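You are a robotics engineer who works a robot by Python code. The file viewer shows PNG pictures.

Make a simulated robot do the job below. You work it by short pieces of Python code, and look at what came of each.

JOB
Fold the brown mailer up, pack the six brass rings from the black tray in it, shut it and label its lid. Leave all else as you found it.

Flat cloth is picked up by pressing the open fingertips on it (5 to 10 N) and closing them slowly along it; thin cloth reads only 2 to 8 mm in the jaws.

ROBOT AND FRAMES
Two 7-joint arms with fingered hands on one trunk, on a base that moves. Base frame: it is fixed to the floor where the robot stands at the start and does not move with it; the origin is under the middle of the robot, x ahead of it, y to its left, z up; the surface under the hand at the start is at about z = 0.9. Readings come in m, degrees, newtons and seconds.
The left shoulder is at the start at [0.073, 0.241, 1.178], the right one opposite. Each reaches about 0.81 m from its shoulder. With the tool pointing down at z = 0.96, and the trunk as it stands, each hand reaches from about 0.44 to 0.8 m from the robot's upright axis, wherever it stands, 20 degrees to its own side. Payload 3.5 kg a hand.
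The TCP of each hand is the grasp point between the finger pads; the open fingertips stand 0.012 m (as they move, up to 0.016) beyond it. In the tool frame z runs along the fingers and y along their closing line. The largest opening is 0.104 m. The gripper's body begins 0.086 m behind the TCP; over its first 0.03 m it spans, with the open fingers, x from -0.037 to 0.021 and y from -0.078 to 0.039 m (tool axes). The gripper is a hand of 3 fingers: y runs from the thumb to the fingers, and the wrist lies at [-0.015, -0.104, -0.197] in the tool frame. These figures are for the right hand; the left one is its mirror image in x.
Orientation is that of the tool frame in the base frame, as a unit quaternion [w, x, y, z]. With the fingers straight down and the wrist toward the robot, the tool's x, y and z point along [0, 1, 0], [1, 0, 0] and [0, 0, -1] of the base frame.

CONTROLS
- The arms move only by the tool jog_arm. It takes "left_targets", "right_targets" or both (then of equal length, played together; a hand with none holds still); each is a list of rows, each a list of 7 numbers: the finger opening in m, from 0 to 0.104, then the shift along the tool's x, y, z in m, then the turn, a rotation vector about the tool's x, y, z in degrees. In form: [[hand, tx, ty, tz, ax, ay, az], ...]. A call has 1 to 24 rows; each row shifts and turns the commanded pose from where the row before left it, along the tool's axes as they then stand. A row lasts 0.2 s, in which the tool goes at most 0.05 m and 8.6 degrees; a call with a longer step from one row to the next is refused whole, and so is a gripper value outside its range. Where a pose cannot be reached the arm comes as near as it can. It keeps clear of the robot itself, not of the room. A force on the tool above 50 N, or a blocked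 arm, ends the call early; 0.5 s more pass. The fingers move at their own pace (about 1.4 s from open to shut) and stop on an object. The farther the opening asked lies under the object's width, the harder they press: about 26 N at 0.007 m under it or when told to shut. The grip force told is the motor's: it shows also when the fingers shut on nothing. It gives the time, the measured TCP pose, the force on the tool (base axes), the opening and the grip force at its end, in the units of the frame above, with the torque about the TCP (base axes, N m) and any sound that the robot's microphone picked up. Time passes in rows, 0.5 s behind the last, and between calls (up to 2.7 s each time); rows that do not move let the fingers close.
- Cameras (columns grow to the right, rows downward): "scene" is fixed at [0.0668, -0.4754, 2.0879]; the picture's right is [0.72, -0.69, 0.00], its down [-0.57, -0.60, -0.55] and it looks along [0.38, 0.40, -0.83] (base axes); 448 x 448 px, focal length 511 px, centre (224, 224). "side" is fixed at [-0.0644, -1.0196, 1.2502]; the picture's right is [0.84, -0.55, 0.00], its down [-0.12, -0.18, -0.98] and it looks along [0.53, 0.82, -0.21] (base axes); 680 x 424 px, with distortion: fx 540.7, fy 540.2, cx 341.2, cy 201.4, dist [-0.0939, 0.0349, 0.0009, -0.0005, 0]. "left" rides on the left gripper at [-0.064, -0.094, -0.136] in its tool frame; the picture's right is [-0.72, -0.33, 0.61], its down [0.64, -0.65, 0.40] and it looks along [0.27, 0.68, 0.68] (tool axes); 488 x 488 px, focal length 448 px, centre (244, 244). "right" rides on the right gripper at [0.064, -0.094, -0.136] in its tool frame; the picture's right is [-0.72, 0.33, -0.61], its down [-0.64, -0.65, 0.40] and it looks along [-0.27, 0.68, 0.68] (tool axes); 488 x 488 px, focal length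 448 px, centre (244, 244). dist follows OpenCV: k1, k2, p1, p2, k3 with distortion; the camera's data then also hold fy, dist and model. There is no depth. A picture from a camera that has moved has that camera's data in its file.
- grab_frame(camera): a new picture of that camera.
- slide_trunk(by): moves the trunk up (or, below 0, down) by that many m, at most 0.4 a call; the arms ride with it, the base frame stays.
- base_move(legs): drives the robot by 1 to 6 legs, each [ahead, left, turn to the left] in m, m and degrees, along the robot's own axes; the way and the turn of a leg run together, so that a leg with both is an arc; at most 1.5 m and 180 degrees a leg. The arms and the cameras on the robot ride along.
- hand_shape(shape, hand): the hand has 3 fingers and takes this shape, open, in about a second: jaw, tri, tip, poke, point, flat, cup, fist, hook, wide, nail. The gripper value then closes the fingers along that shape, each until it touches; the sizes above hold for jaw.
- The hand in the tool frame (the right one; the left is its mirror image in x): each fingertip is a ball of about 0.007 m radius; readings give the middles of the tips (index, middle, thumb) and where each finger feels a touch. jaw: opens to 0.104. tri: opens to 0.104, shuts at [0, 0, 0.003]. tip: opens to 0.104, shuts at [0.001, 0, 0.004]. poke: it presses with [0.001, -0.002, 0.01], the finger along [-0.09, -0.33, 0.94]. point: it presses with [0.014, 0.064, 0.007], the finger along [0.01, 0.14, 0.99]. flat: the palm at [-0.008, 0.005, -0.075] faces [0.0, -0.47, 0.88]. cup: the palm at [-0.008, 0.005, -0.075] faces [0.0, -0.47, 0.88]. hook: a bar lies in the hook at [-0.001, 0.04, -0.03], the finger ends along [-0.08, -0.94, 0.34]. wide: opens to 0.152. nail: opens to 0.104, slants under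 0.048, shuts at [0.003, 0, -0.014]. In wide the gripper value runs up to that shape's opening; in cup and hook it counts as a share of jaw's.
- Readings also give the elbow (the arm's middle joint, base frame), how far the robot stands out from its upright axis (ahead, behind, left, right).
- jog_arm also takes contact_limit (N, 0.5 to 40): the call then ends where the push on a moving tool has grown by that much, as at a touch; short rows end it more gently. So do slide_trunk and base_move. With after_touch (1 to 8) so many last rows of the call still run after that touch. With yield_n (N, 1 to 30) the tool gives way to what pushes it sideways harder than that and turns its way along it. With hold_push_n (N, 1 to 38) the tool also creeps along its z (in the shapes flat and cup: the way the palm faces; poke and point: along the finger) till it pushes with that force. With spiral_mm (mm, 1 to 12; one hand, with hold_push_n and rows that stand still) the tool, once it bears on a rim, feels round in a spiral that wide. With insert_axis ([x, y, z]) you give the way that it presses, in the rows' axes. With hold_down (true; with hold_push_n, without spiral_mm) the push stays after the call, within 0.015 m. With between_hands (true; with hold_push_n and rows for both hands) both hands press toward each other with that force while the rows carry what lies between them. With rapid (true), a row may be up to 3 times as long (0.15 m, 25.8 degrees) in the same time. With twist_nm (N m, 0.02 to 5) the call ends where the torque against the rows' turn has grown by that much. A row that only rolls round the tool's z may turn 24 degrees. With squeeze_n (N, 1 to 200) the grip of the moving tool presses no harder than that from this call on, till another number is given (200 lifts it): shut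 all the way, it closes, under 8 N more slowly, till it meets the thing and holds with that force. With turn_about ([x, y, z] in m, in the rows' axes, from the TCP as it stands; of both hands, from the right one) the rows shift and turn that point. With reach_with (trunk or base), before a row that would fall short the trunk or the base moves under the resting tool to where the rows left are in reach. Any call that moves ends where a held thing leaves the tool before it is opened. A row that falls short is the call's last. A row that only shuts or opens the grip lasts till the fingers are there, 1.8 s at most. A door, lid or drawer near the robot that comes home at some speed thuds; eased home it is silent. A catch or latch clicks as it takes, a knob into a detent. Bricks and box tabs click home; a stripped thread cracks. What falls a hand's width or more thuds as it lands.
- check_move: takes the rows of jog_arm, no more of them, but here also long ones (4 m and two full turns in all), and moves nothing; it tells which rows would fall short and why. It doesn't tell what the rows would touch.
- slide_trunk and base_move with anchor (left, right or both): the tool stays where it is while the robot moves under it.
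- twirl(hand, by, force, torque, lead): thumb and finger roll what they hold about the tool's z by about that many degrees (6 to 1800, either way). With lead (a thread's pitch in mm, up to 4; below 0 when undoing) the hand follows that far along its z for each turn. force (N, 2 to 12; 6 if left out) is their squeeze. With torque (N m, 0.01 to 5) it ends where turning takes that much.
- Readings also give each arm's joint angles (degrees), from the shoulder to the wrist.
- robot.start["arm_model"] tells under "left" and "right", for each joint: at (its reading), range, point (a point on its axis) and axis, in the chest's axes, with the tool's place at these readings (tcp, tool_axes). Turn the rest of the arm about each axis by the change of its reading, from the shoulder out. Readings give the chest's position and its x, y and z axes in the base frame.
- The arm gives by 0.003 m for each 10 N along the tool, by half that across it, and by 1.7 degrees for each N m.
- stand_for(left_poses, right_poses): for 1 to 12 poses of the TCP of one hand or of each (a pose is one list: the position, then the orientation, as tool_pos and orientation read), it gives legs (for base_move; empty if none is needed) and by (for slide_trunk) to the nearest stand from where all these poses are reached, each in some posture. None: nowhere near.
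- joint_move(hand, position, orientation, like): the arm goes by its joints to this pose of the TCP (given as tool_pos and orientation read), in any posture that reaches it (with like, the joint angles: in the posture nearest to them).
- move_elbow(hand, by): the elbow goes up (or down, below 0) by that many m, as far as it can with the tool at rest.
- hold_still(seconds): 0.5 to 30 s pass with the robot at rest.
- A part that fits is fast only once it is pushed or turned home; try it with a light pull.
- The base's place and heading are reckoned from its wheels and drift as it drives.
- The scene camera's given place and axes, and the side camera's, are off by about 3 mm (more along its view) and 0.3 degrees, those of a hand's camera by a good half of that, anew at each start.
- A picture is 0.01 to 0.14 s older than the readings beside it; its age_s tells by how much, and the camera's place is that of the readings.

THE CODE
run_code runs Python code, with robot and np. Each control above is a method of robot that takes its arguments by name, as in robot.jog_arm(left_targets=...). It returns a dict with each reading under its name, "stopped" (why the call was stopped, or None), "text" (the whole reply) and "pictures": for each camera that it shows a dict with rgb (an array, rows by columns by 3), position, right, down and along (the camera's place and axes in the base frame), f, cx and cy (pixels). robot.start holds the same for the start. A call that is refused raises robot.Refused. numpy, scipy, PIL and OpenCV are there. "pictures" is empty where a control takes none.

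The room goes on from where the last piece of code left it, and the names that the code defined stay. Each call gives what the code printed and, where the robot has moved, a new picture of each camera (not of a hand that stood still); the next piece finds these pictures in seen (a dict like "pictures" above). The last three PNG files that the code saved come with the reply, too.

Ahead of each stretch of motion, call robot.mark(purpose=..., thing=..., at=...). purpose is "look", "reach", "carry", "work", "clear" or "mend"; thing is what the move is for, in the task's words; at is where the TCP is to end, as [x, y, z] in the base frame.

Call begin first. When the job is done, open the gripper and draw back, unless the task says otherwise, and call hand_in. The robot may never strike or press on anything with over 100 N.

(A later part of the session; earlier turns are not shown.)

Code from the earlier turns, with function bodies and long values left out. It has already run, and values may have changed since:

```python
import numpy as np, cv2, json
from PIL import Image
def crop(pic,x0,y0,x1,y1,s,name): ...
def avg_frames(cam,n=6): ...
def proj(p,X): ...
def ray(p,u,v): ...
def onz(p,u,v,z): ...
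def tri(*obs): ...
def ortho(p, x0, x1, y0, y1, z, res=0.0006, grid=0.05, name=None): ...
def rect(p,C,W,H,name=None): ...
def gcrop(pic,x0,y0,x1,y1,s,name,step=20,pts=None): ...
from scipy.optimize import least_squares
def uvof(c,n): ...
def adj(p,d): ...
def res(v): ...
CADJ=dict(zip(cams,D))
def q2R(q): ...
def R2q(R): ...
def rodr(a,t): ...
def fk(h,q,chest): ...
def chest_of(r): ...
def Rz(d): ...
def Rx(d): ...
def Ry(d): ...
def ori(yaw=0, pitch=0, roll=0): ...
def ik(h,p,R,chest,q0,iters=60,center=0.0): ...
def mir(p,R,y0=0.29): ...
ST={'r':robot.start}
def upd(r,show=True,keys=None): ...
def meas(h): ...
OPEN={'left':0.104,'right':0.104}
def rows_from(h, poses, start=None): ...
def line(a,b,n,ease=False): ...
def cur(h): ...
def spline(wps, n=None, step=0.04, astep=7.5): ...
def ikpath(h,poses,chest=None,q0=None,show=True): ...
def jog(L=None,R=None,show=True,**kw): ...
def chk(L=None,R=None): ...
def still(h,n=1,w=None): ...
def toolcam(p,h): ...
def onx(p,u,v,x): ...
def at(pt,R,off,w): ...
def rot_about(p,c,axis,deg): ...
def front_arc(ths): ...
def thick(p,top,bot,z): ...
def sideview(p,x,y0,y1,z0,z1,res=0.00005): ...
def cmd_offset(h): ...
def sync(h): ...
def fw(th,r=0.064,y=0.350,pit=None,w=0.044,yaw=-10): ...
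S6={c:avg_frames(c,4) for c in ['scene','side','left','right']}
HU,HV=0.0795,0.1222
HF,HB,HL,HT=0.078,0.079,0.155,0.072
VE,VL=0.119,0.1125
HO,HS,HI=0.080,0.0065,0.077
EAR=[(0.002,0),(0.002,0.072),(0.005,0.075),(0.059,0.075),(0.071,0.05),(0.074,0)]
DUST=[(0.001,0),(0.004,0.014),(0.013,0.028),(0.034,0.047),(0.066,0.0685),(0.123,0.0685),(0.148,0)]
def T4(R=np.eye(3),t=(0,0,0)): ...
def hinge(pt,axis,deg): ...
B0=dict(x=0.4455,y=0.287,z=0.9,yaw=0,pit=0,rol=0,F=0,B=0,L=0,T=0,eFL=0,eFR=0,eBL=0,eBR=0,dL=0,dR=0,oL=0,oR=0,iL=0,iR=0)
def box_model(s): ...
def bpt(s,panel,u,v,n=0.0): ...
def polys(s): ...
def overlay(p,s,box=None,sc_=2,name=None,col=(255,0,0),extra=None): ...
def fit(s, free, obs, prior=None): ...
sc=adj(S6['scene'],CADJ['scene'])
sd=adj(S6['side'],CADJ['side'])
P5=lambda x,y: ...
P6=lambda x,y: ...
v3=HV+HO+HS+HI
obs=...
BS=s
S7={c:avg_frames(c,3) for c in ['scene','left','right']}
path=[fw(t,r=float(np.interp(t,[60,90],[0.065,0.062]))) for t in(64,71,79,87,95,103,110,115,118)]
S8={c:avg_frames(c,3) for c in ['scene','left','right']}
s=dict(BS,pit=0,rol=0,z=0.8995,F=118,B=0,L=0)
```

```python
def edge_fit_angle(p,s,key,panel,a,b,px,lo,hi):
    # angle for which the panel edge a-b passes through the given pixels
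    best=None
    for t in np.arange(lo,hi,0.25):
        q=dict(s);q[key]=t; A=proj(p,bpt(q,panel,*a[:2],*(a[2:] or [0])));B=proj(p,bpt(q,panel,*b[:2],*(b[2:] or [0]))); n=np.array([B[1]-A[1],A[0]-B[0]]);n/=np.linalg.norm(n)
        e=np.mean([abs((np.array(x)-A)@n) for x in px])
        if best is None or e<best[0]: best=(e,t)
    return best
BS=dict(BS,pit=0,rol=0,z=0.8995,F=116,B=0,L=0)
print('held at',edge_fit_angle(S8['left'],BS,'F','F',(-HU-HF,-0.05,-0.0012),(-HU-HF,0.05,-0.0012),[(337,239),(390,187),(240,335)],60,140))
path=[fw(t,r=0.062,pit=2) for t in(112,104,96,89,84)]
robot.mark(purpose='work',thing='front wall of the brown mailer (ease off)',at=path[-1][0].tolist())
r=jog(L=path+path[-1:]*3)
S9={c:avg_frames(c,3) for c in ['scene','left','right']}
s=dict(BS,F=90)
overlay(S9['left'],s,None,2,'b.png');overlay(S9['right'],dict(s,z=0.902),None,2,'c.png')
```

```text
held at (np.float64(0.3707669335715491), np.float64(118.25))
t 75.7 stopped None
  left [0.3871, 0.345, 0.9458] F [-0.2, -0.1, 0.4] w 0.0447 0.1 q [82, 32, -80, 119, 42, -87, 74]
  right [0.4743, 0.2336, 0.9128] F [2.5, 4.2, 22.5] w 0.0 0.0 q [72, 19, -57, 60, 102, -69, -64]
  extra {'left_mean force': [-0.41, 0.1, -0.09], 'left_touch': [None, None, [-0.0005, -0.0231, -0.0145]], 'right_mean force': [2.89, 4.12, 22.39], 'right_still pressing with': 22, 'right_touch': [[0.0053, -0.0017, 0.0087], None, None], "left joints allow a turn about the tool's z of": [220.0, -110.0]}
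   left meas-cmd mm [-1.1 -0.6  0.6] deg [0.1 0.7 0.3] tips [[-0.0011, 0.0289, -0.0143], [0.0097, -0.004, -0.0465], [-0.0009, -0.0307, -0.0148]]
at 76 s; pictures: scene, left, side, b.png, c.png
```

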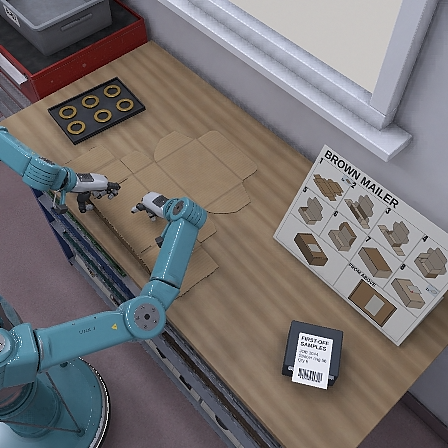

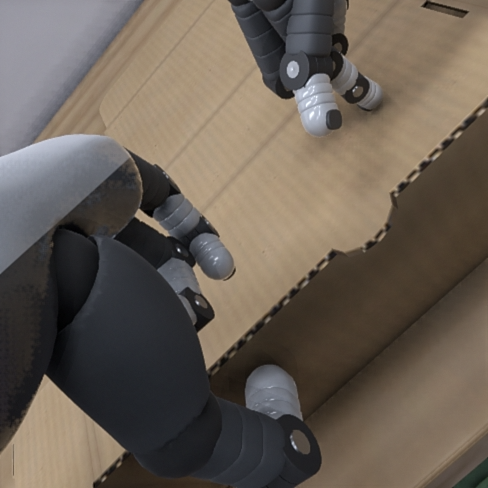

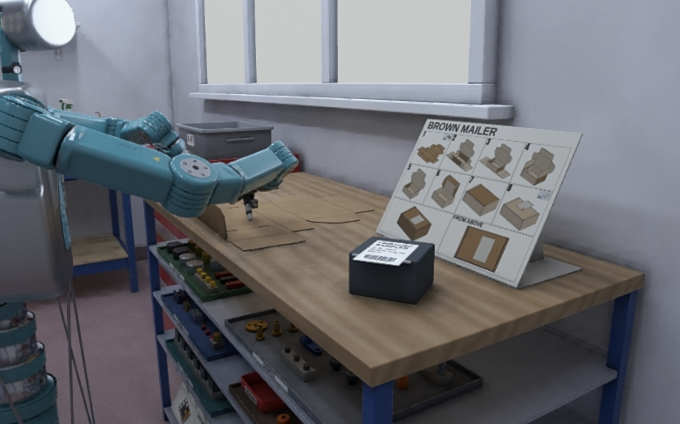

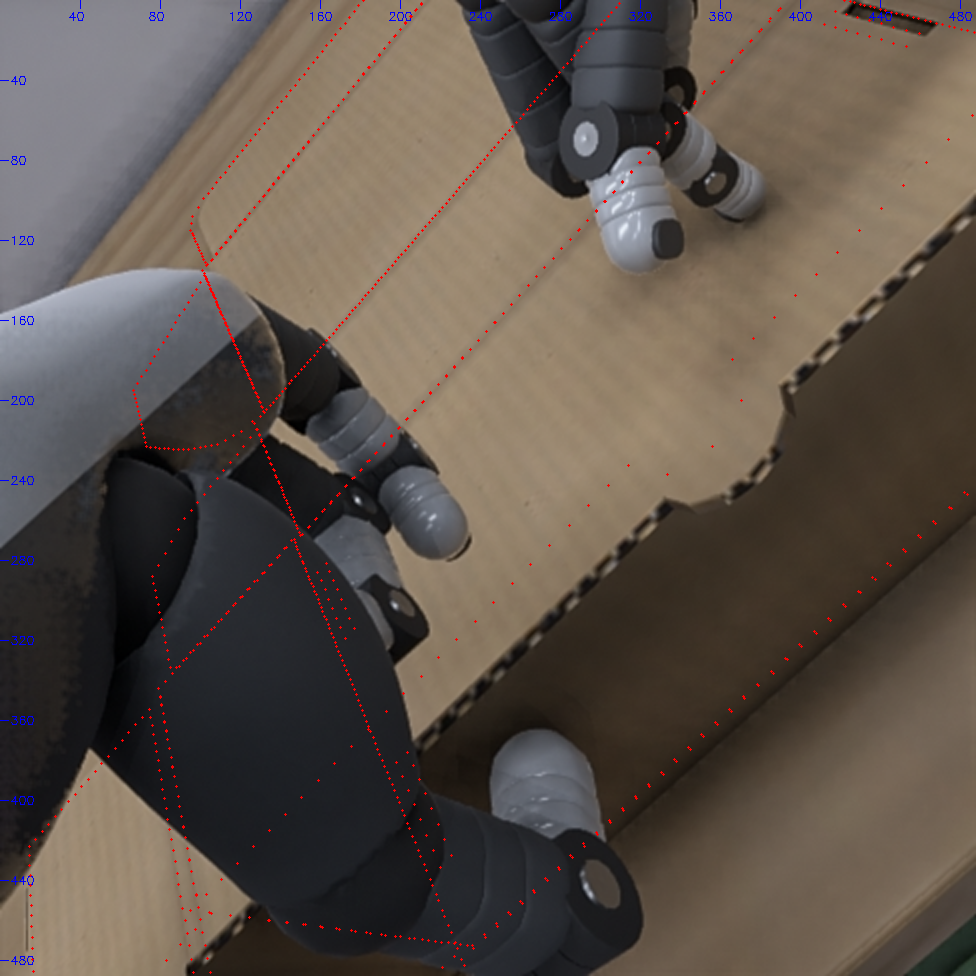

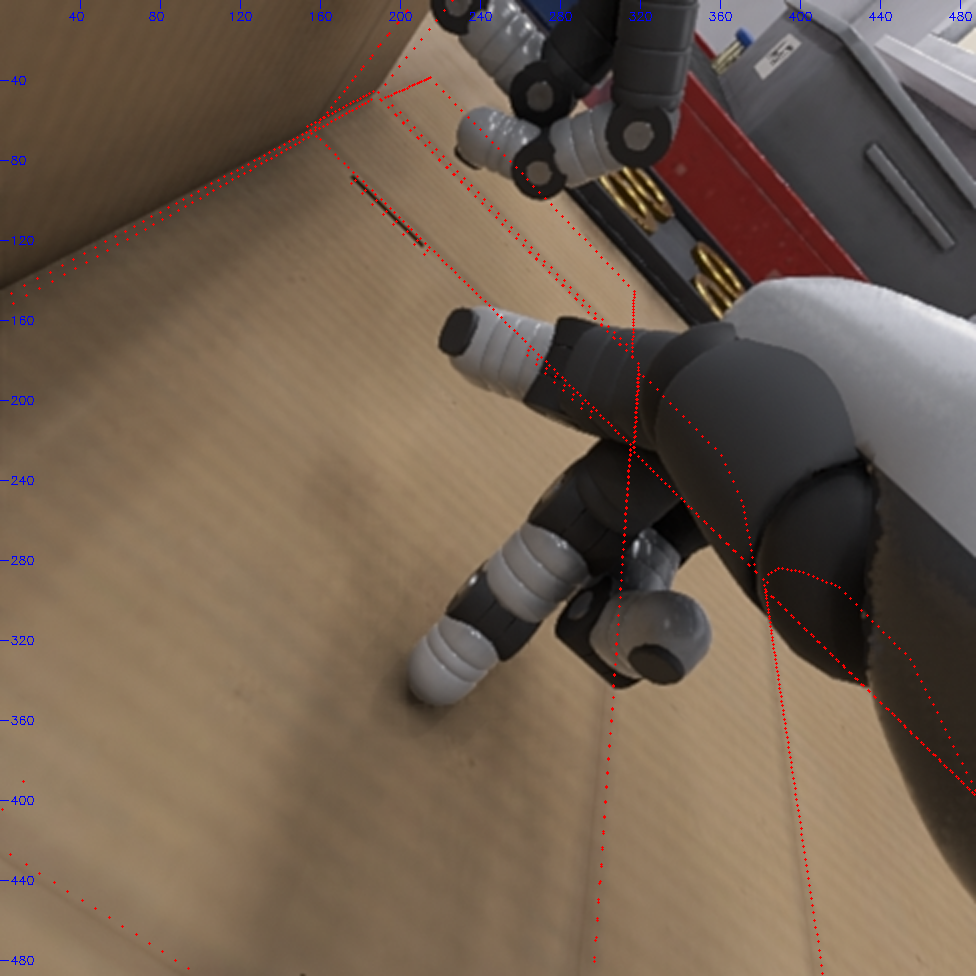

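```python
sync('left')
print('now',edge_fit_angle(S9['left'],BS,'F','F',(-HU-HF,-0.05,-0.0012),(-HU-HF,0.05,-0.0012),[(333,252),(392,194),(250,333)],60,140))
path=[fw(t,r=0.062,pit=2) for t in(92,103,114,123,128,130,130,130,124,112,100,89,82)]
robot.mark(purpose='work',thing='front wall of the brown mailer (fold past upright)',at=path[6][0].tolist())
r=jog(L=path+path[-1:]*2)
S9={c:avg_frames(c,3) for c in ['left']}
s=dict(BS,F=90)
overlay(S9['left'],s,None,2,'b.png')
```

```text
now (np.float64(0.5644414710787002), np.float64(83.5))
t 79.2 stopped None
  left [0.3857, 0.3455, 0.9451] F [-0.9, 0.8, -0.2] w 0.0447 0.2 q [82, 32, -80, 120, 41, -87, 74]
  right [0.4743, 0.2336, 0.9128] F [1.7, 4.2, 22.5] w 0.0 0.3 q [72, 19, -57, 60, 102, -69, -64]
  extra {'left_mean force': [-0.09, 0.01, -0.26], 'right_mean force': [2.83, 4.2, 22.16], 'right_still pressing with': 22, 'right_touch': [[0.0063, -0.0028, 0.0093], None, None], "left joints allow a turn about the tool's z of": [220.0, -110.0]}
   left meas-cmd mm [-0.4 -0.1  0.5] deg [ 0.1 -0.  -0.3] tips [[-0.0011, 0.0289, -0.0143], [0.0097, -0.004, -0.0465], [-0.0009, -0.0307, -0.0148]]
at 79 s; pictures: scene, side, b.png
```

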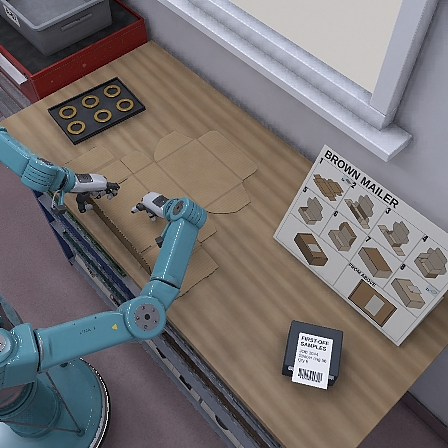

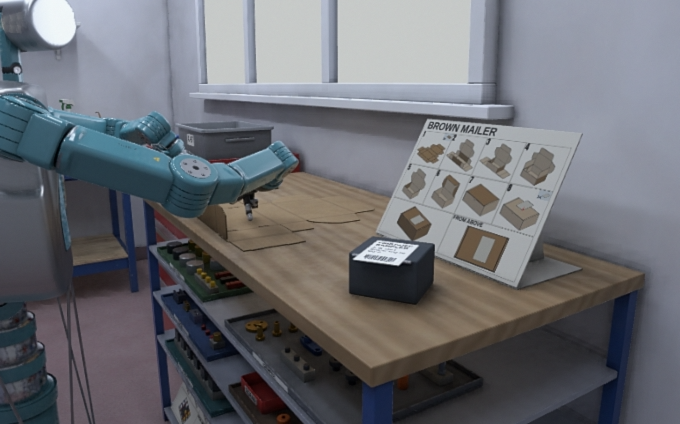

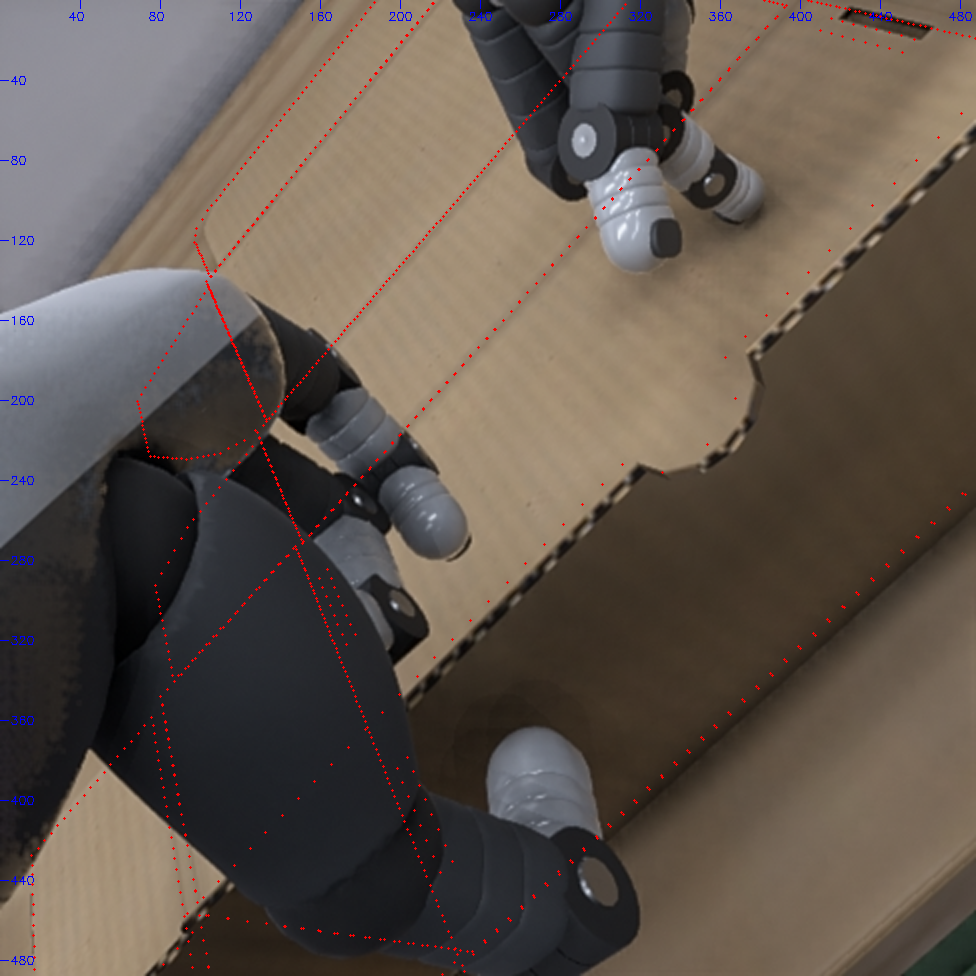

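```python
BS['F']=89
chn=chest_of(ST['r']); bx0=ST['r']['robot x, y, heading'][0]
FT=np.array([0.006,0.105,-0.02]); FD=np.array([0,np.sin(np.radians(50)),np.cos(np.radians(50))])
def flat_ori(yaw,incl,roll):
    R=ori(yaw,40-incl); d=R@FD
    return rodr(d,np.radians(-roll))@R
XB=0.526
def tip(th,r=0.072,off=0.009,y=0.185):
    t=np.radians(th); return np.array([XB+r*np.cos(t)+off*np.sin(t),y,0.9+r*np.sin(t)-off*np.cos(t)])
RK={'in':(np.array([0.60,0.185,0.91]),flat_ori(90,8,0)),'in100':(np.array([0.60,0.185,0.91]),flat_ori(100,8,0)),'45':(tip(45),flat_ori(92,15,20)),'90':(tip(90),flat_ori(92,25,50)),'130':(tip(130),flat_ori(100,25,75))}
LK={'pinch':([0.372,0.29,0.955],ori(-8,-3)),'lift':([0.405,0.29,1.07],ori(-8,-12)),'hold':([0.372,0.30,0.912],ori(-8,-4))}
for bx,by,dz in((-0.03,0,0),(0.0,0,0),(0.03,0,0),(0.02,-0.06,0),(0.02,0,0.06)):
    ch=(chn[0]+[bx-bx0,by,dz],chn[1]); print('base',bx,by,dz)
    for k,(t,R) in RK.items():
        q,e,m,pts=ik('right',t-R@FT,R,ch,[72,20,-57,60,100,-70,-64],80,0.3); print('  R %-6s err %.3f m %.0f'%(k,e,m),np.round(q).astype(int),'wrist',np.round(pts[5],2),'elbow',np.round(pts[3],2))
    for k,(p,R) in LK.items():
        q,e,m,pts=ik('left',np.array(p),R,ch,[90,30,-90,130,45,-90,90],80,0.3); print('  L %-6s err %.3f m %.0f'%(k,e,m),np.round(q).astype(int),'wrist',np.round(pts[5]-[bx,0,0],2),'elbow',np.round(pts[3],2))
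```

```text
base -0.03 0 0
  R in     err 0.053 m 2 [  76   12  -35    4  105  -91 -112] wrist [ 0.57 -0.07  0.97] elbow [ 0.32 -0.01  1.08]
  R in100  err 0.089 m 1 [  78   11  -42    3  107  -98 -115] wrist [ 0.58 -0.07  0.99] elbow [ 0.33 -0.    1.1 ]
  R 45     err 0.022 m 16 [  76   15  -31   18   96  -89 -120] wrist [ 0.59 -0.07  1.03] elbow [ 0.32 -0.03  1.09]
  R 90     err 0.000 m 35 [  67   29  -37   59   99  -80 -122] wrist [ 0.56 -0.06  1.1 ] elbow [ 0.28 -0.09  1.06]
  R 130    err 0.000 m 25 [  60   29  -29   69  101  -83 -147] wrist [ 0.53 -0.05  1.1 ] elbow [ 0.26 -0.1   1.03]
  L pinch  err 0.000 m 18 [ 106   19 -101  126   57  -86  104] wrist [0.31 0.32 1.16] elbow [0.34 0.59 1.21]
  L lift   err 0.000 m 31 [121  20 -93 109  86 -84  83] wrist [0.38 0.31 1.28] elbow [0.32 0.59 1.29]
  L hold   err 0.000 m 18 [  96   21 -101  126   48  -88  101] wrist [0.31 0.33 1.12] elbow [0.34 0.6  1.16]
base 0.0 0 0
  R in     err 0.027 m 6 [  73   13  -30    8  101  -92 -111] wrist [ 0.6  -0.08  0.96] elbow [ 0.35 -0.02  1.07]
  R in100  err 0.064 m 2 [  77   12  -40    4  106  -99 -115] wrist [ 0.6  -0.07  0.98] elbow [ 0.35 -0.01  1.09]
  R 45     err 0.000 m 25 [  71   18  -30   27   98  -89 -116] wrist [ 0.61 -0.08  1.02] elbow [ 0.34 -0.04  1.07]
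  R 90     err 0.000 m 37 [  62   34  -36   72  100  -78 -117] wrist [ 0.56 -0.06  1.1 ] elbow [ 0.29 -0.12  1.04]
  R 130    err 0.000 m 30 [  55   33  -28   80  102  -82 -142] wrist [ 0.53 -0.05  1.1 ] elbow [ 0.27 -0.11  1.01]
  L pinch  err 0.000 m 12 [ 108   16 -103  132   58  -88  111] wrist [0.28 0.32 1.16] elbow [0.37 0.58 1.22]
  L lift   err 0.000 m 29 [123  20 -93 115  88 -84  89] wrist [0.35 0.31 1.28] elbow [0.34 0.59 1.3 ]
  L hold   err 0.000 m 13 [  98   19 -103  131   49  -90  108] wrist [0.28 0.33 1.12] elbow [0.37 0.59 1.17]
base 0.03 0 0
  R in     err 0.002 m 9 [  70   14  -21   11   93  -93 -110] wrist [ 0.62 -0.09  0.95] elbow [ 0.37 -0.03  1.06]
  R in100  err 0.038 m 6 [  74   13  -37    8  104  -99 -114] wrist [ 0.63 -0.07  0.97] elbow [ 0.38 -0.01  1.08]
  R 45     err 0.000 m 30 [  61   26  -33   50  103  -85 -105] wrist [ 0.61 -0.08  1.02] elbow [ 0.33 -0.08  1.03]
  R 90     err 0.000 m 40 [  57   38  -35   83  101  -75 -112] wrist [ 0.56 -0.06  1.1 ] elbow [ 0.3  -0.14  1.03]
  R 130    err 0.000 m 34 [  49   36  -26   90  102  -80 -138] wrist [ 0.53 -0.05  1.1 ] elbow [ 0.28 -0.13  1.  ]
  L pinch  err 0.000 m 8 [ 111   13 -104  136   60  -89  119] wrist [0.25 0.32 1.16] elbow [0.4  0.56 1.24]
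  L lift   err 0.000 m 23 [125  19 -93 121  90 -84  95] wrist [0.32 0.31 1.28] elbow [0.37 0.59 1.31]
  L hold   err 0.000 m 8 [ 100   16 -106  136   50  -92  116] wrist [0.25 0.33 1.12] elbow [0.4  0.57 1.18]
base 0.02 -0.06 0
  R in     err 0.001 m 9 [  70    8  -22   11   92  -88 -108] wrist [ 0.62 -0.09  0.95] elbow [ 0.36 -0.05  1.06]
  R in100  err 0.040 m 3 [  75    6  -38    5  104  -94 -114] wrist [ 0.63 -0.08  0.97] elbow [ 0.37 -0.04  1.08]
  R 45     err 0.000 m 35 [  62   20  -34   50  100  -80 -102] wrist [ 0.61 -0.08  1.02] elbow [ 0.33 -0.11  1.03]
  R 90     err 0.000 m 44 [  61   32  -40   82   97  -71 -107] wrist [ 0.56 -0.06  1.1 ] elbow [ 0.31 -0.17  1.03]
  R 130    err 0.000 m 38 [  53   31  -33   89   98  -74 -134] wrist [ 0.53 -0.05  1.1 ] elbow [ 0.29 -0.16  1.01]
  L pinch  err 0.004 m 1 [ 107   28 -103  143   55  -90  110] wrist [0.26 0.32 1.16] elbow [0.37 0.58 1.21]
  L lift   err 0.000 m 17 [124  32 -92 127  89 -85  88] wrist [0.33 0.31 1.28] elbow [0.34 0.59 1.29]
  L hold   err 0.000 m 1 [  95   32 -103  143   44  -92  106] wrist [0.26 0.33 1.12] elbow [0.36 0.59 1.15]
base 0.02 0 0.06
  R in     err 0.035 m 1 [  69   12  -30    3  101  -90 -119] wrist [ 0.59 -0.08  0.97] elbow [ 0.36 -0.01  1.11]
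  R in100  err 0.069 m 4 [  70   12  -41    6  107  -96 -119] wrist [ 0.6  -0.07  0.99] elbow [ 0.36 -0.01  1.12]
  R 45     err 0.000 m 24 [  65   17  -28   26   96  -87 -122] wrist [ 0.61 -0.08  1.02] elbow [ 0.34 -0.04  1.1 ]
  R 90     err 0.000 m 40 [  53   34  -33   75   98  -75 -121] wrist [ 0.56 -0.06  1.1 ] elbow [ 0.28 -0.12  1.07]
  R 130    err 0.000 m 24 [  45   32  -26   82   99  -79 -148] wrist [ 0.53 -0.05  1.1 ] elbow [ 0.26 -0.11  1.04]
  L pinch  err 0.000 m 12 [  95   15 -106  132   45  -93  113] wrist [0.26 0.32 1.16] elbow [0.39 0.57 1.21]
  L lift   err 0.000 m 22 [116  19 -97 122  79 -83  98] wrist [0.33 0.31 1.28] elbow [0.38 0.59 1.33]
  L hold   err 0.000 m 14 [  81   19 -103  130   34  -96  105] wrist [0.26 0.33 1.12] elbow [0.37 0.59 1.14]
at 79 s; pictures: none, as the robot has not moved
```

```python
def chest_at(bx,by,hd,dz=0):
    R=Rz(hd); return np.array([bx,by,0])+R@np.array([0.0555,0,1.181+dz]), R@Ry(8.5)
RK={'stage':(np.array([0.53,0.10,0.985]),flat_ori(88,20,0)),'in':(np.array([0.615,0.18,0.91]),flat_ori(92,17,0)),'45':(tip(45,0.08),flat_ori(97,20,20)),'90':(tip(90),flat_ori(92,25,50)),'130':(tip(130),flat_ori(100,25,75))}
for bx,by,hd in((0.0,0.28,15),(0.0,0.28,20),(0.0,0.25,22),(0.02,0.26,18)):
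    ch=chest_at(bx,by,hd); print('base',bx,by,hd)
    for k,(t,R) in RK.items():
        q,e,m,pts=ik('right',t-R@FT,R,ch,[72,20,-57,60,100,-70,-64],80,0.3); print('  R %-6s err %.3f m %.0f'%(k,e,m),np.round(q).astype(int),'wrist',np.round(pts[5],2),'elbow',np.round(pts[3],2))
    for k,(p,R) in LK.items():
        q,e,m,pts=ik('left',np.array(p),R,ch,[90,30,-90,130,45,-90,90],80,0.3); print('  L %-6s err %.3f m %.0f'%(k,e,m),np.round(q).astype(int),'wrist',np.round(Rz(-hd)@(pts[5]-[bx,by,0]),2),'elbow',np.round(pts[3],2))
```

```text
base 0.0 0.28 15
  R stage  err 0.000 m 29 [ 23  63  -2  82 117 -86 -77] wrist [ 0.54 -0.16  1.08] elbow [ 0.26 -0.17  1.05]
  R in     err 0.000 m 25 [ 56  40 -25  41 105 -90 -95] wrist [ 0.65 -0.08  0.99] elbow [ 0.37 -0.06  1.03]
  R 45     err 0.000 m 28 [  55   45  -27   57  108  -87 -104] wrist [ 0.64 -0.07  1.05] elbow [ 0.36 -0.09  1.04]
  R 90     err 0.000 m 40 [  35   54  -10   92  104  -75 -111] wrist [ 0.56 -0.06  1.1 ] elbow [ 0.3  -0.14  1.03]
  R 130    err 0.000 m 34 [  27   48    0   98  104  -81 -137] wrist [ 0.53 -0.05  1.1 ] elbow [ 0.28 -0.13  1.  ]
  L pinch  err 0.000 m 25 [105   2 -99 119  57 -83  98] wrist [ 0.28 -0.04  1.16] elbow [0.31 0.59 1.21]
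  L lift   err 0.000 m 25 [120   2 -90 101  87 -81  78] wrist [ 0.34 -0.06  1.28] elbow [0.29 0.59 1.29]
  L hold   err 0.000 m 26 [  95    4 -100  118   49  -85   96] wrist [ 0.29 -0.03  1.12] elbow [0.3  0.6  1.16]
base 0.0 0.28 20
  R stage  err 0.000 m 10 [ 36  91 -47  85 154 -66 -98] wrist [ 0.54 -0.16  1.08] elbow [ 0.28 -0.2   1.17]
  R in     err 0.000 m 26 [ 46  47 -18  50 108 -89 -93] wrist [ 0.65 -0.08  0.99] elbow [ 0.37 -0.07  1.02]
  R 45     err 0.000 m 29 [  45   52  -18   64  110  -86 -103] wrist [ 0.64 -0.07  1.05] elbow [ 0.36 -0.09  1.04]
  R 90     err 0.000 m 39 [  21   57    4   96  105  -76 -111] wrist [ 0.56 -0.06  1.1 ] elbow [ 0.3  -0.14  1.03]
  R 130    err 0.000 m 33 [  16   50   13  102  106  -82 -137] wrist [ 0.53 -0.05  1.1 ] elbow [ 0.28 -0.12  0.99]
  L pinch  err 0.000 m 20 [103  -3 -97 114  57 -82  94] wrist [ 0.28 -0.06  1.16] elbow [0.28 0.59 1.2 ]
  L lift   err 0.000 m 19 [120  -4 -89  96  87 -80  74] wrist [ 0.34 -0.09  1.28] elbow [0.27 0.58 1.29]
  L hold   err 0.000 m 23 [ 94   0 -99 114  49 -84  91] wrist [ 0.28 -0.05  1.12] elbow [0.28 0.61 1.15]
base 0.0 0.25 22
  R stage  err 0.000 m 10 [ 64  93 -76  91 154 -61 -97] wrist [ 0.54 -0.16  1.08] elbow [ 0.29 -0.22  1.18]
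  R in     err 0.000 m 30 [ 41  47 -14  57 107 -85 -88] wrist [ 0.65 -0.08  0.99] elbow [ 0.37 -0.09  1.01]
  R 45     err 0.000 m 31 [ 41  52 -15  69 108 -84 -99] wrist [ 0.64 -0.07  1.05] elbow [ 0.36 -0.11  1.03]
  R 90     err 0.000 m 42 [  19   57    5  100  103  -73 -107] wrist [ 0.56 -0.06  1.1 ] elbow [ 0.31 -0.16  1.02]
  R 130    err 0.000 m 37 [  14   50   13  106  104  -78 -134] wrist [ 0.53 -0.05  1.1 ] elbow [ 0.29 -0.14  0.99]
  L pinch  err 0.000 m 24 [102   1 -97 117  56 -81  90] wrist [ 0.29 -0.04  1.16] elbow [0.27 0.59 1.2 ]
  L lift   err 0.000 m 22 [119  -1 -89  98  87 -79  71] wrist [ 0.34 -0.07  1.28] elbow [0.25 0.58 1.28]
  L hold   err 0.000 m 27 [ 93   4 -98 116  48 -82  87] wrist [ 0.29 -0.03  1.12] elbow [0.26 0.61 1.14]
base 0.02 0.26 18
  R stage  err 0.000 m 13 [ 23  90 -33  92 151 -61 -94] wrist [ 0.54 -0.16  1.08] elbow [ 0.28 -0.22  1.17]
  R in     err 0.000 m 30 [ 42  45 -18  60 107 -85 -87] wrist [ 0.65 -0.08  0.99] elbow [ 0.37 -0.1   1.01]
  R 45     err 0.000 m 32 [ 43  50 -19  72 109 -83 -98] wrist [ 0.64 -0.07  1.05] elbow [ 0.37 -0.12  1.03]
  R 90     err 0.000 m 43 [  23   56   -1  101  103  -72 -107] wrist [ 0.56 -0.06  1.1 ] elbow [ 0.31 -0.16  1.02]
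  R 130    err 0.000 m 37 [  17   49    8  107  104  -78 -133] wrist [ 0.53 -0.05  1.1 ] elbow [ 0.29 -0.15  0.99]
  L pinch  err 0.000 m 21 [105   3 -99 123  57 -83  99] wrist [ 0.27 -0.03  1.16] elbow [0.31 0.59 1.21]
  L lift   err 0.000 m 26 [121   3 -90 105  88 -80  78] wrist [ 0.33 -0.05  1.28] elbow [0.29 0.59 1.29]
  L hold   err 0.000 m 22 [  95    5 -100  122   48  -85   96] wrist [ 0.27 -0.02  1.12] elbow [0.31 0.6  1.16]
at 79 s; pictures: none, as the robot has not moved
```

```python
sync('left');sync('right')
p0,R0=meas('right')
stR=(np.array([0.478,0.030,1.005]),ori(78,18),0.0)
pR_=spline([cur('right'),(p0+[0.002,-0.006,0.03],R0,0.0),(np.array([0.478,0.14,0.99]),ori(84,16),0.0),stR],n=9)
stL=(np.array([0.374,0.292,0.952]),ori(-4,0),0.044)
pL_=still('left',3)+line(cur('left'),stL,6,ease=True)
c=chk(L=pL_,R=pR_)
if 'every row' in c['text']:
    robot.mark(purpose='reach',thing='rear wall and lid of the brown mailer',at=stR[0].tolist())
    r=jog(L=pL_,R=pR_)
    if not r['stopped']:
        r=upd(robot.hand_shape(shape='flat',hand='right')); OPEN['right']=0.104; print(r['right_fingertips'])
        robot.mark(purpose='reach',thing='front wall of the brown mailer',at=stL[0].tolist())
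        r=upd(robot.hand_shape(shape='jaw',hand='left')); OPEN['left']=0.104; print(r['left_fingertips'],r['right_fingertips'])
```

```text
every row is in reach
t 82.2 stopped None
  left [0.3731, 0.2913, 0.9499] F [1.1, 0.7, 0.0] w 0.0447 0.0 q [84, 19, -81, 114, 41, -97, 84]
  right [0.4805, 0.0297, 1.0076] F [0.2, -0.1, -0.8] w 0.0 0.0 q [76, 42, -46, 62, 110, -83, -64]
  extra {"left joints allow a turn about the tool's z of": [220.0, -110.0], "right joints allow a turn about the tool's z of": [220.0, -30.0]}
   left meas-cmd mm [-0.9 -0.7 -2.1] deg [-0.1  0.1  0. ] tips [[-0.0011, 0.0289, -0.0143], [0.0097, -0.004, -0.0465], [-0.0009, -0.0307, -0.0148]]
   right meas-cmd mm [ 2.5 -0.3  2.6] deg [-1.1  0.4  0.4] tips [[0.0013, 0.0059, 0.0044], [-0.0091, -0.0035, -0.0471], [0.0364, 0.0396, -0.0305]]
t 83.1 stopped None
  left [0.3731, 0.2914, 0.95] F [0.4, -0.3, 0.1] w 0.0447 0.0 q [84, 19, -81, 114, 41, -97, 84]
  right [0.4804, 0.0296, 1.0075] F [0.4, -0.4, 0.8] w 0.0 0.0 q [76, 42, -46, 62, 110, -83, -64]
[[0.0091, 0.0915, -0.0183], [-0.0114, 0.099, -0.013], [0.0468, 0.049, -0.0413]]
t 84.0 stopped None
  left [0.3732, 0.2914, 0.9499] F [0.2, 0.0, 0.5] w 0.0956 0.0 q [84, 19, -81, 114, 41, -97, 84]
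  right [0.4805, 0.0297, 1.0075] F [-0.8, -0.1, 0.5] w 0.0 0.0 q [76, 42, -46, 62, 110, -83, -64]
[[-0.0072, 0.0563, 0.0027], [0.0106, 0.0551, 0.0041], [-0.0001, -0.0581, 0.0018]] [[0.0123, 0.0966, -0.0249], [-0.0112, 0.1063, -0.0188], [0.0411, 0.0561, -0.047]]
at 84 s; pictures: scene, right, left, side
```

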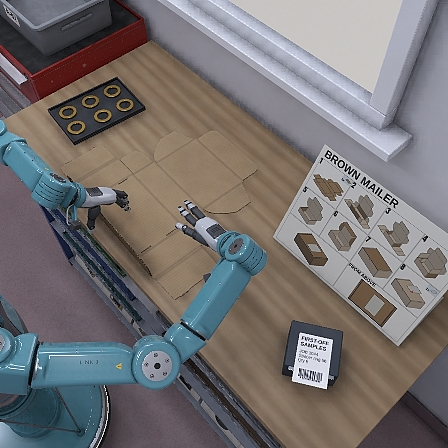

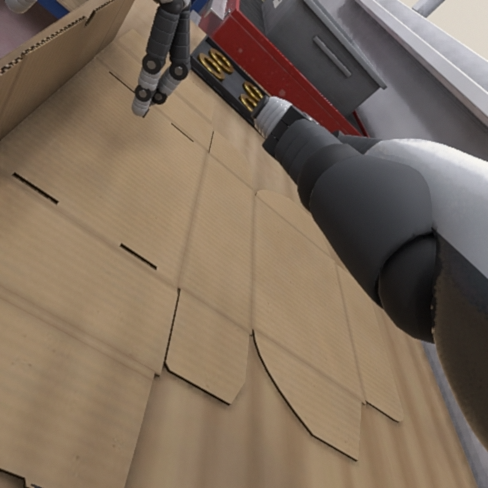

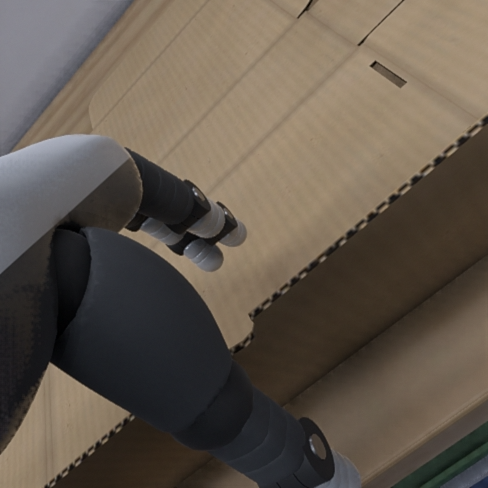

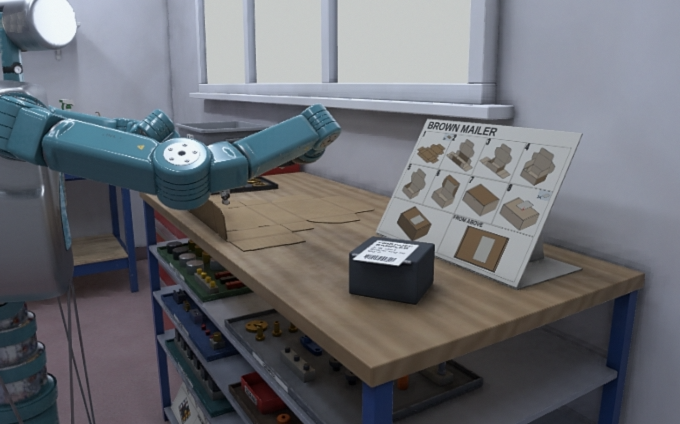

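```python
def caps_to_sph(caps):
    out=[]
    for a,b,r,n in caps:
        a=np.array(a,float);b=np.array(b,float);k=max(1,int(np.ceil(np.linalg.norm(b-a)/(0.8*r))))
        out+=[(a+(b-a)*t,r,n) for t in np.linspace(0,1,k+1)]
    return np.array([o[0] for o in out]),np.array([o[1] for o in out]),np.array([o[2] for o in out])
BODY=[((0.005,0.020,-0.086),(0.002,-0.045,-0.122),0.016,'palm'),((-0.012,0.020,-0.086),(-0.014,-0.045,-0.122),0.016,'palm'),
((-0.015,-0.058,-0.136),(-0.015,-0.085,-0.172),0.034,'wrist'),((-0.015,-0.104,-0.197),(-0.015,-0.104,-0.197),0.056,'j6'),
((0.068,-0.102,-0.144),(0.068,-0.102,-0.144),0.021,'cam'),((0.06,-0.098,-0.15),(-0.015,-0.075,-0.158),0.007,'stalk')]
def finger(m,p,d,t,n): return [(m,p,0.009,n+'1'),(p,d,0.008,n+'2'),(d,t,0.007,n+'3')]
MI=np.array([0.009,0.031,-0.085]);MM=np.array([-0.011,0.031,-0.087]);CMC=np.array([0.008,-0.030,-0.105])
def straight(m,t,n): m=np.array(m);t=np.array(t);return finger(m,m+(t-m)*0.55,m+(t-m)*0.82,t,n)
def thumb(m,d,t): return [(CMC,m,0.015,'th1'),(m,d,0.0098,'th2'),(d,t,0.0085,'th3')]
def hand_caps(shape,w=0.104):
    if shape=='flat':
        return BODY+straight(MI,(0.0123,0.0966,-0.0249),'i')+straight(MM,(-0.0112,0.1063,-0.0188),'m')+thumb((0.028,0.012,-0.072),(0.036,0.038,-0.058),(0.0411,0.0561,-0.047))
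    if shape=='jaw':
        f=np.clip(w/0.104,0,1); y=0.007+0.052*f
        c=BODY[:]
        for m,x,n in((MI,0.006,'i'),(MM,-0.011,'m')):
            c+=finger(m,(x,0.031+0.031*f,-0.033-0.006*f),(x,0.019+0.045*f,-0.009-0.004*f),(x,y,0.004),n)
        return c+thumb((0,-0.030-0.028*f,-0.050-0.002*f),(0,-0.018-0.043*f,-0.018-0.003*f),(0,-0.008-0.052*f,0.003))
    if shape=='nail':
        return BODY+finger(MI,(0.003,0.058,-0.041),(0.001,0.0437,-0.0217),(0.001,0.029,-0.0143),'i')+finger(MM,(-0.01,0.028,-0.036),(-0.01,0.005,-0.032),(-0.0097,-0.004,-0.0465),'m')+thumb((0.001,-0.055,-0.058),(0.001,-0.0506,-0.0234),(0.001,-0.0298,-0.0147))
    if shape=='poke':
        return BODY+finger(MI,(0.004,0.026,-0.033),(0.002,0.016,-0.010),(0.0007,0.0082,0.0046),'i')+finger(MM,(-0.01,0.028,-0.036),(-0.01,0.005,-0.032),(-0.009,-0.0035,-0.047),'m')+thumb((0.026,0.004,-0.066),(0.032,0.025,-0.047),(0.036,0.040,-0.031))
_HS={}
def hand_sph(h,shape,p,R,w=0.104):
    k=(shape,round(w,3))
    if k not in _HS:_HS[k]=caps_to_sph(hand_caps(shape,w))
    C,r,n=_HS[k]
    if h=='left':C=C*[-1,1,1]
    return C@R.T+p,r,n
def panel_dist(C,r,T,poly):
    Q=(C-T[:3,3])@T[:3,:3]; z=Q[:,2]+0.00125; P_=np.array(poly); A=P_;B=np.roll(P_,-1,0); E=B-A
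    D=Q[:,None,:2]-A[None]; t=np.clip((D*E).sum(-1)/(E*E).sum(-1),0,1); d=np.linalg.norm(D-t[...,None]*E,axis=-1).min(1)
    y=Q[:,1][:,None];x=Q[:,0][:,None]
    ins=(((A[:,1]>y)!=(B[:,1]>y))&(x<E[:,0]*(y-A[:,1])/np.where(E[:,1]==0,1e-12,E[:,1])+A[:,0])).sum(1)%2==1
    d=np.where(ins,0,d)
    return np.hypot(d,z)-r-0.00125,z,ins
def clear(h,shape,pose,s,skip=(),top=4,ztab=0.898):
    C,r,n=hand_sph(h,shape,pose[0],pose[1],pose[2]); out=[]
    for k,(T,poly) in box_model(s).items():
        if k.startswith('slot') or k in skip:continue
        d,z,ins=panel_dist(C,r,T,poly); i=np.argmin(d); out.append((round(d[i]*1000),k,str(n[i])))
    d=C[:,2]-r-ztab; d[C[:,0]<0.30]=1; i=np.argmin(d); out.append((round(d[i]*1000),'table',str(n[i])))
    return sorted(out)[:top]
def draw_hand(im,p,h,shape,pose,box,sc_,col=(0,255,0)):
    C,r,n=hand_sph(h,shape,*pose); dep=(C-p['position'])@p['along']; ok=dep>0.03
    for (u,v),rr in zip((proj(p,C[ok])-box[:2])*sc_,r[ok]/dep[ok]*p['f']*sc_): cv2.circle(im,(int(u),int(v)),int(rr),col,1)
    return im
S10={c:avg_frames(c,3) for c in ['scene','left','right']}
sc=adj(S10['scene'],CADJ['scene']); bx=(30,150,290,310)
im=overlay(sc,BS,bx,5); draw_hand(im,sc,'right','flat',(*meas('right'),0.104),np.array(bx),5); draw_hand(im,sc,'left','jaw',(*meas('left'),0.104),np.array(bx),5); Image.fromarray(im).save('a.png')
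overlay(S10['right'],dict(BS,z=0.902),None,2,'b.png')
for hd in(10,14):
  for h in('left','right'):
    q=ST['r'][h+'_joint angles']
    for t in np.linspace(0,1,8):
        q,e,m,pts=ik(h,*meas(h),chest_at(-0.1045+0.1*t,0.28-0.012*t,-0.7+(hd+0.7)*t),q,30,0.1)
    print(hd,h,np.round(q),round(e,4),round(m),np.round(pts[3],2))
```

```text
10 left [ 105.    8. -101.  125.   53.  -88.  108.] 0.0 19 [0.32 0.58 1.21]
10 right [ 25.  76.  -9. 107. 121. -67. -54.] 0.0 37 [ 0.21 -0.23  1.11]
14 left [ 104.    4. -100.  122.   53.  -87.  104.] 0.0 22 [0.31 0.59 1.2 ]
14 right [ -2.  74.  21. 109. 120. -70. -53.] 0.0 35 [ 0.21 -0.23  1.1 ]
at 87 s; pictures: a.png, b.png
```

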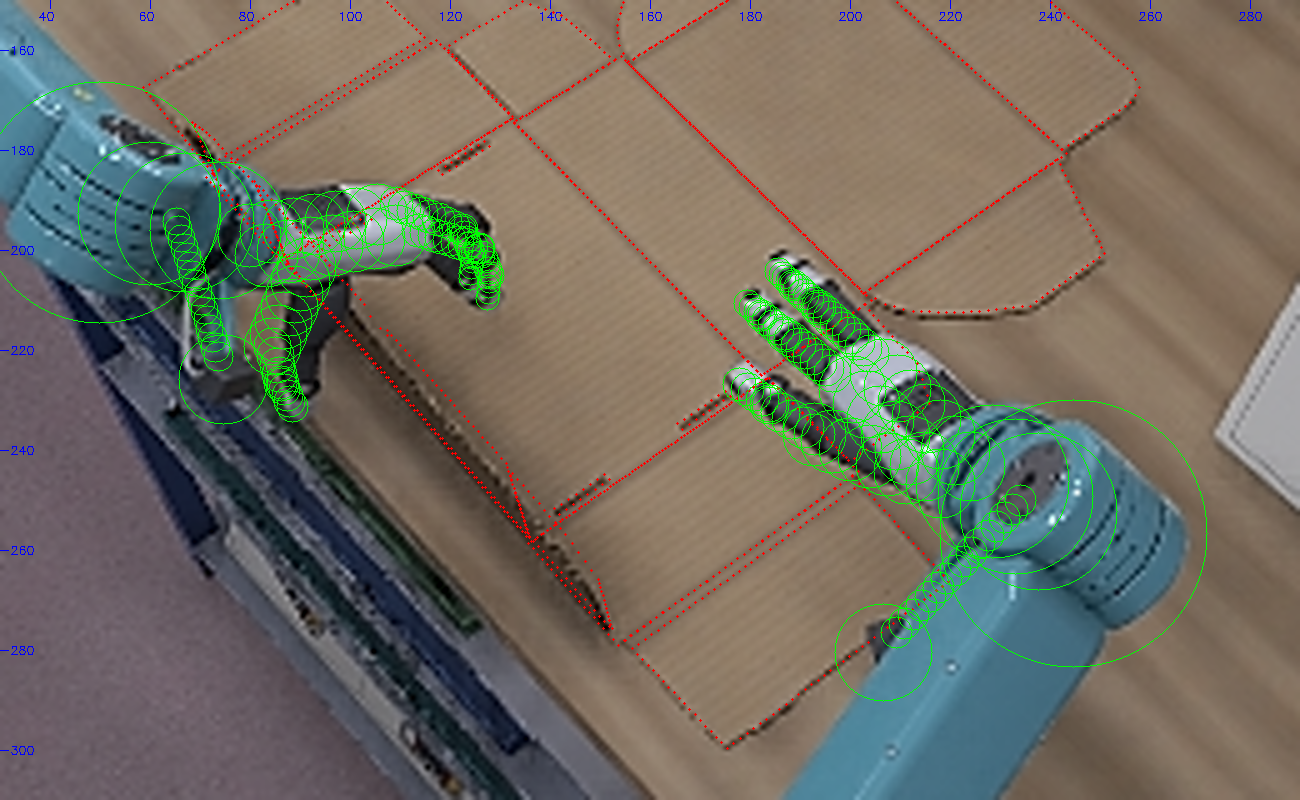

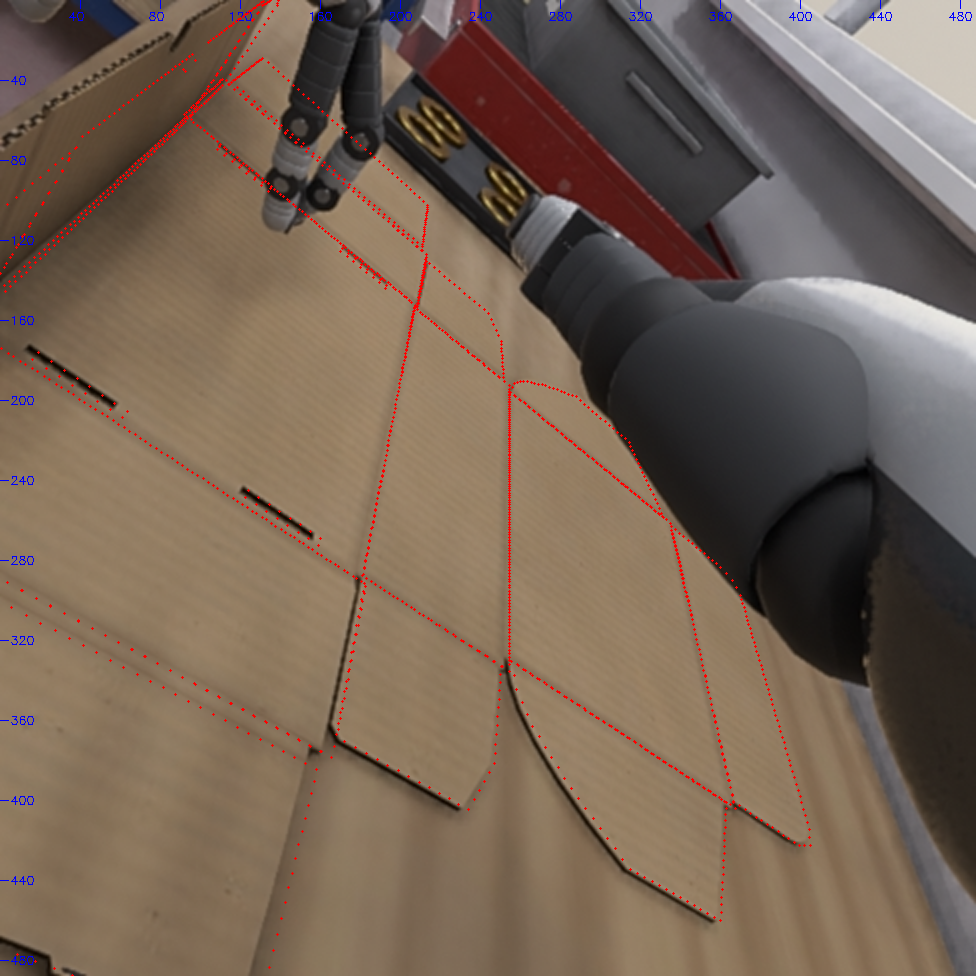

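```python
pl=S10['left']
print('left cam',edge_fit_angle(pl,BS,'F','F',(-HU-HF,-0.05,-0.0012),(-HU-HF,0.05,-0.0012),[(252,317),(480,124),(100,445)],60,140))
overlay(pl,dict(BS,F=80),None,2,'a.png')
print('before',edge_fit_angle(S9['left'],BS,'F','F',(-HU-HF,-0.05,-0.0012),(-HU-HF,0.05,-0.0012),[(319,235),(377,177),(230,325)],60,140))
print(ST['r']['text'][:200])
```

```text
left cam (np.float64(0.736663381350437), np.float64(82.25))
before (np.float64(0.7702927804837024), np.float64(88.5))
time_s: 84.0
left_tool_pos: [0.3732, 0.2914, 0.9499]
left_orientation: [0.0, 0.731, 0.682, -0.001]
left_wrist_force: [0.2, 0.0, 0.5]
left_torque: [0.04, -0.02, 0.01]
left_gripper_width: 0.0956
left_fi
at 87 s; pictures: a.png
```

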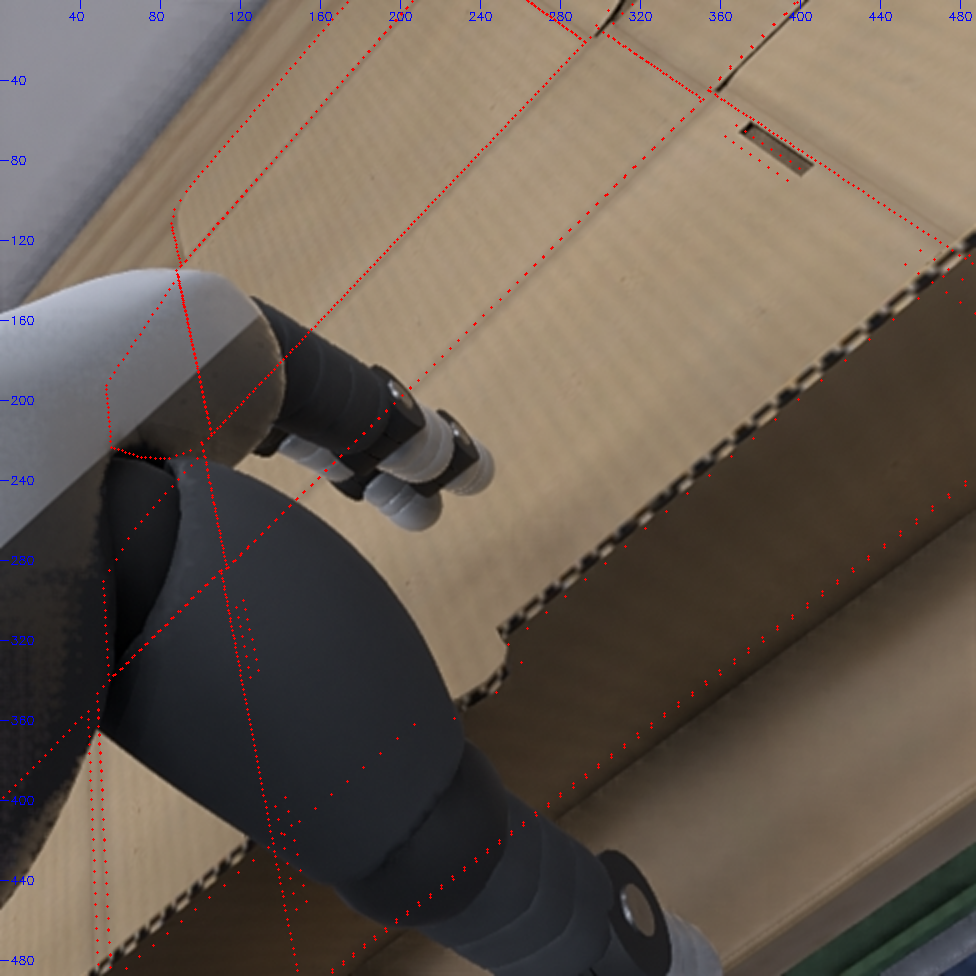

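```python
robot.mark(purpose='reach',thing='rear wall and lid of the brown mailer',at=meas('right')[0].tolist())
r=upd(robot.base_move(legs=[[0.095,-0.02,13]],anchor='both'))
print(r['robot x, y, heading'],r['left_fingertips'],r['left_elbow'],r['right_elbow'],r['chest position'])
S11={c:avg_frames(c,3) for c in ['scene','left','right']}
overlay(S11['left'],dict(BS,F=80),None,2,'a.png');overlay(S11['right'],dict(BS,F=80,z=0.902),None,2,'b.png')
```

```text
t 89.6 stopped None
  left [0.3739, 0.2885, 0.9499] F [-0.5, 0.1, 0.5] w 0.0958 0.2 q [82, 6, -84, 122, 40, -103, 89]
  right [0.4802, 0.0266, 1.008] F [-0.4, -0.4, -0.6] w 0.0 0.1 q [42, 90, -36, 107, 137, -57, -65]
[-0.0085, 0.2706, 12.0] [[-0.0072, 0.0563, 0.0027], [0.0112, 0.0591, 0.0035], [0.0007, -0.0597, 0.0008]] [0.2988, 0.5874, 1.0958] [0.2046, -0.2389, 1.1782] [0.0435, 0.2815, 1.182]
at 90 s; pictures: scene, side, a.png, b.png
```

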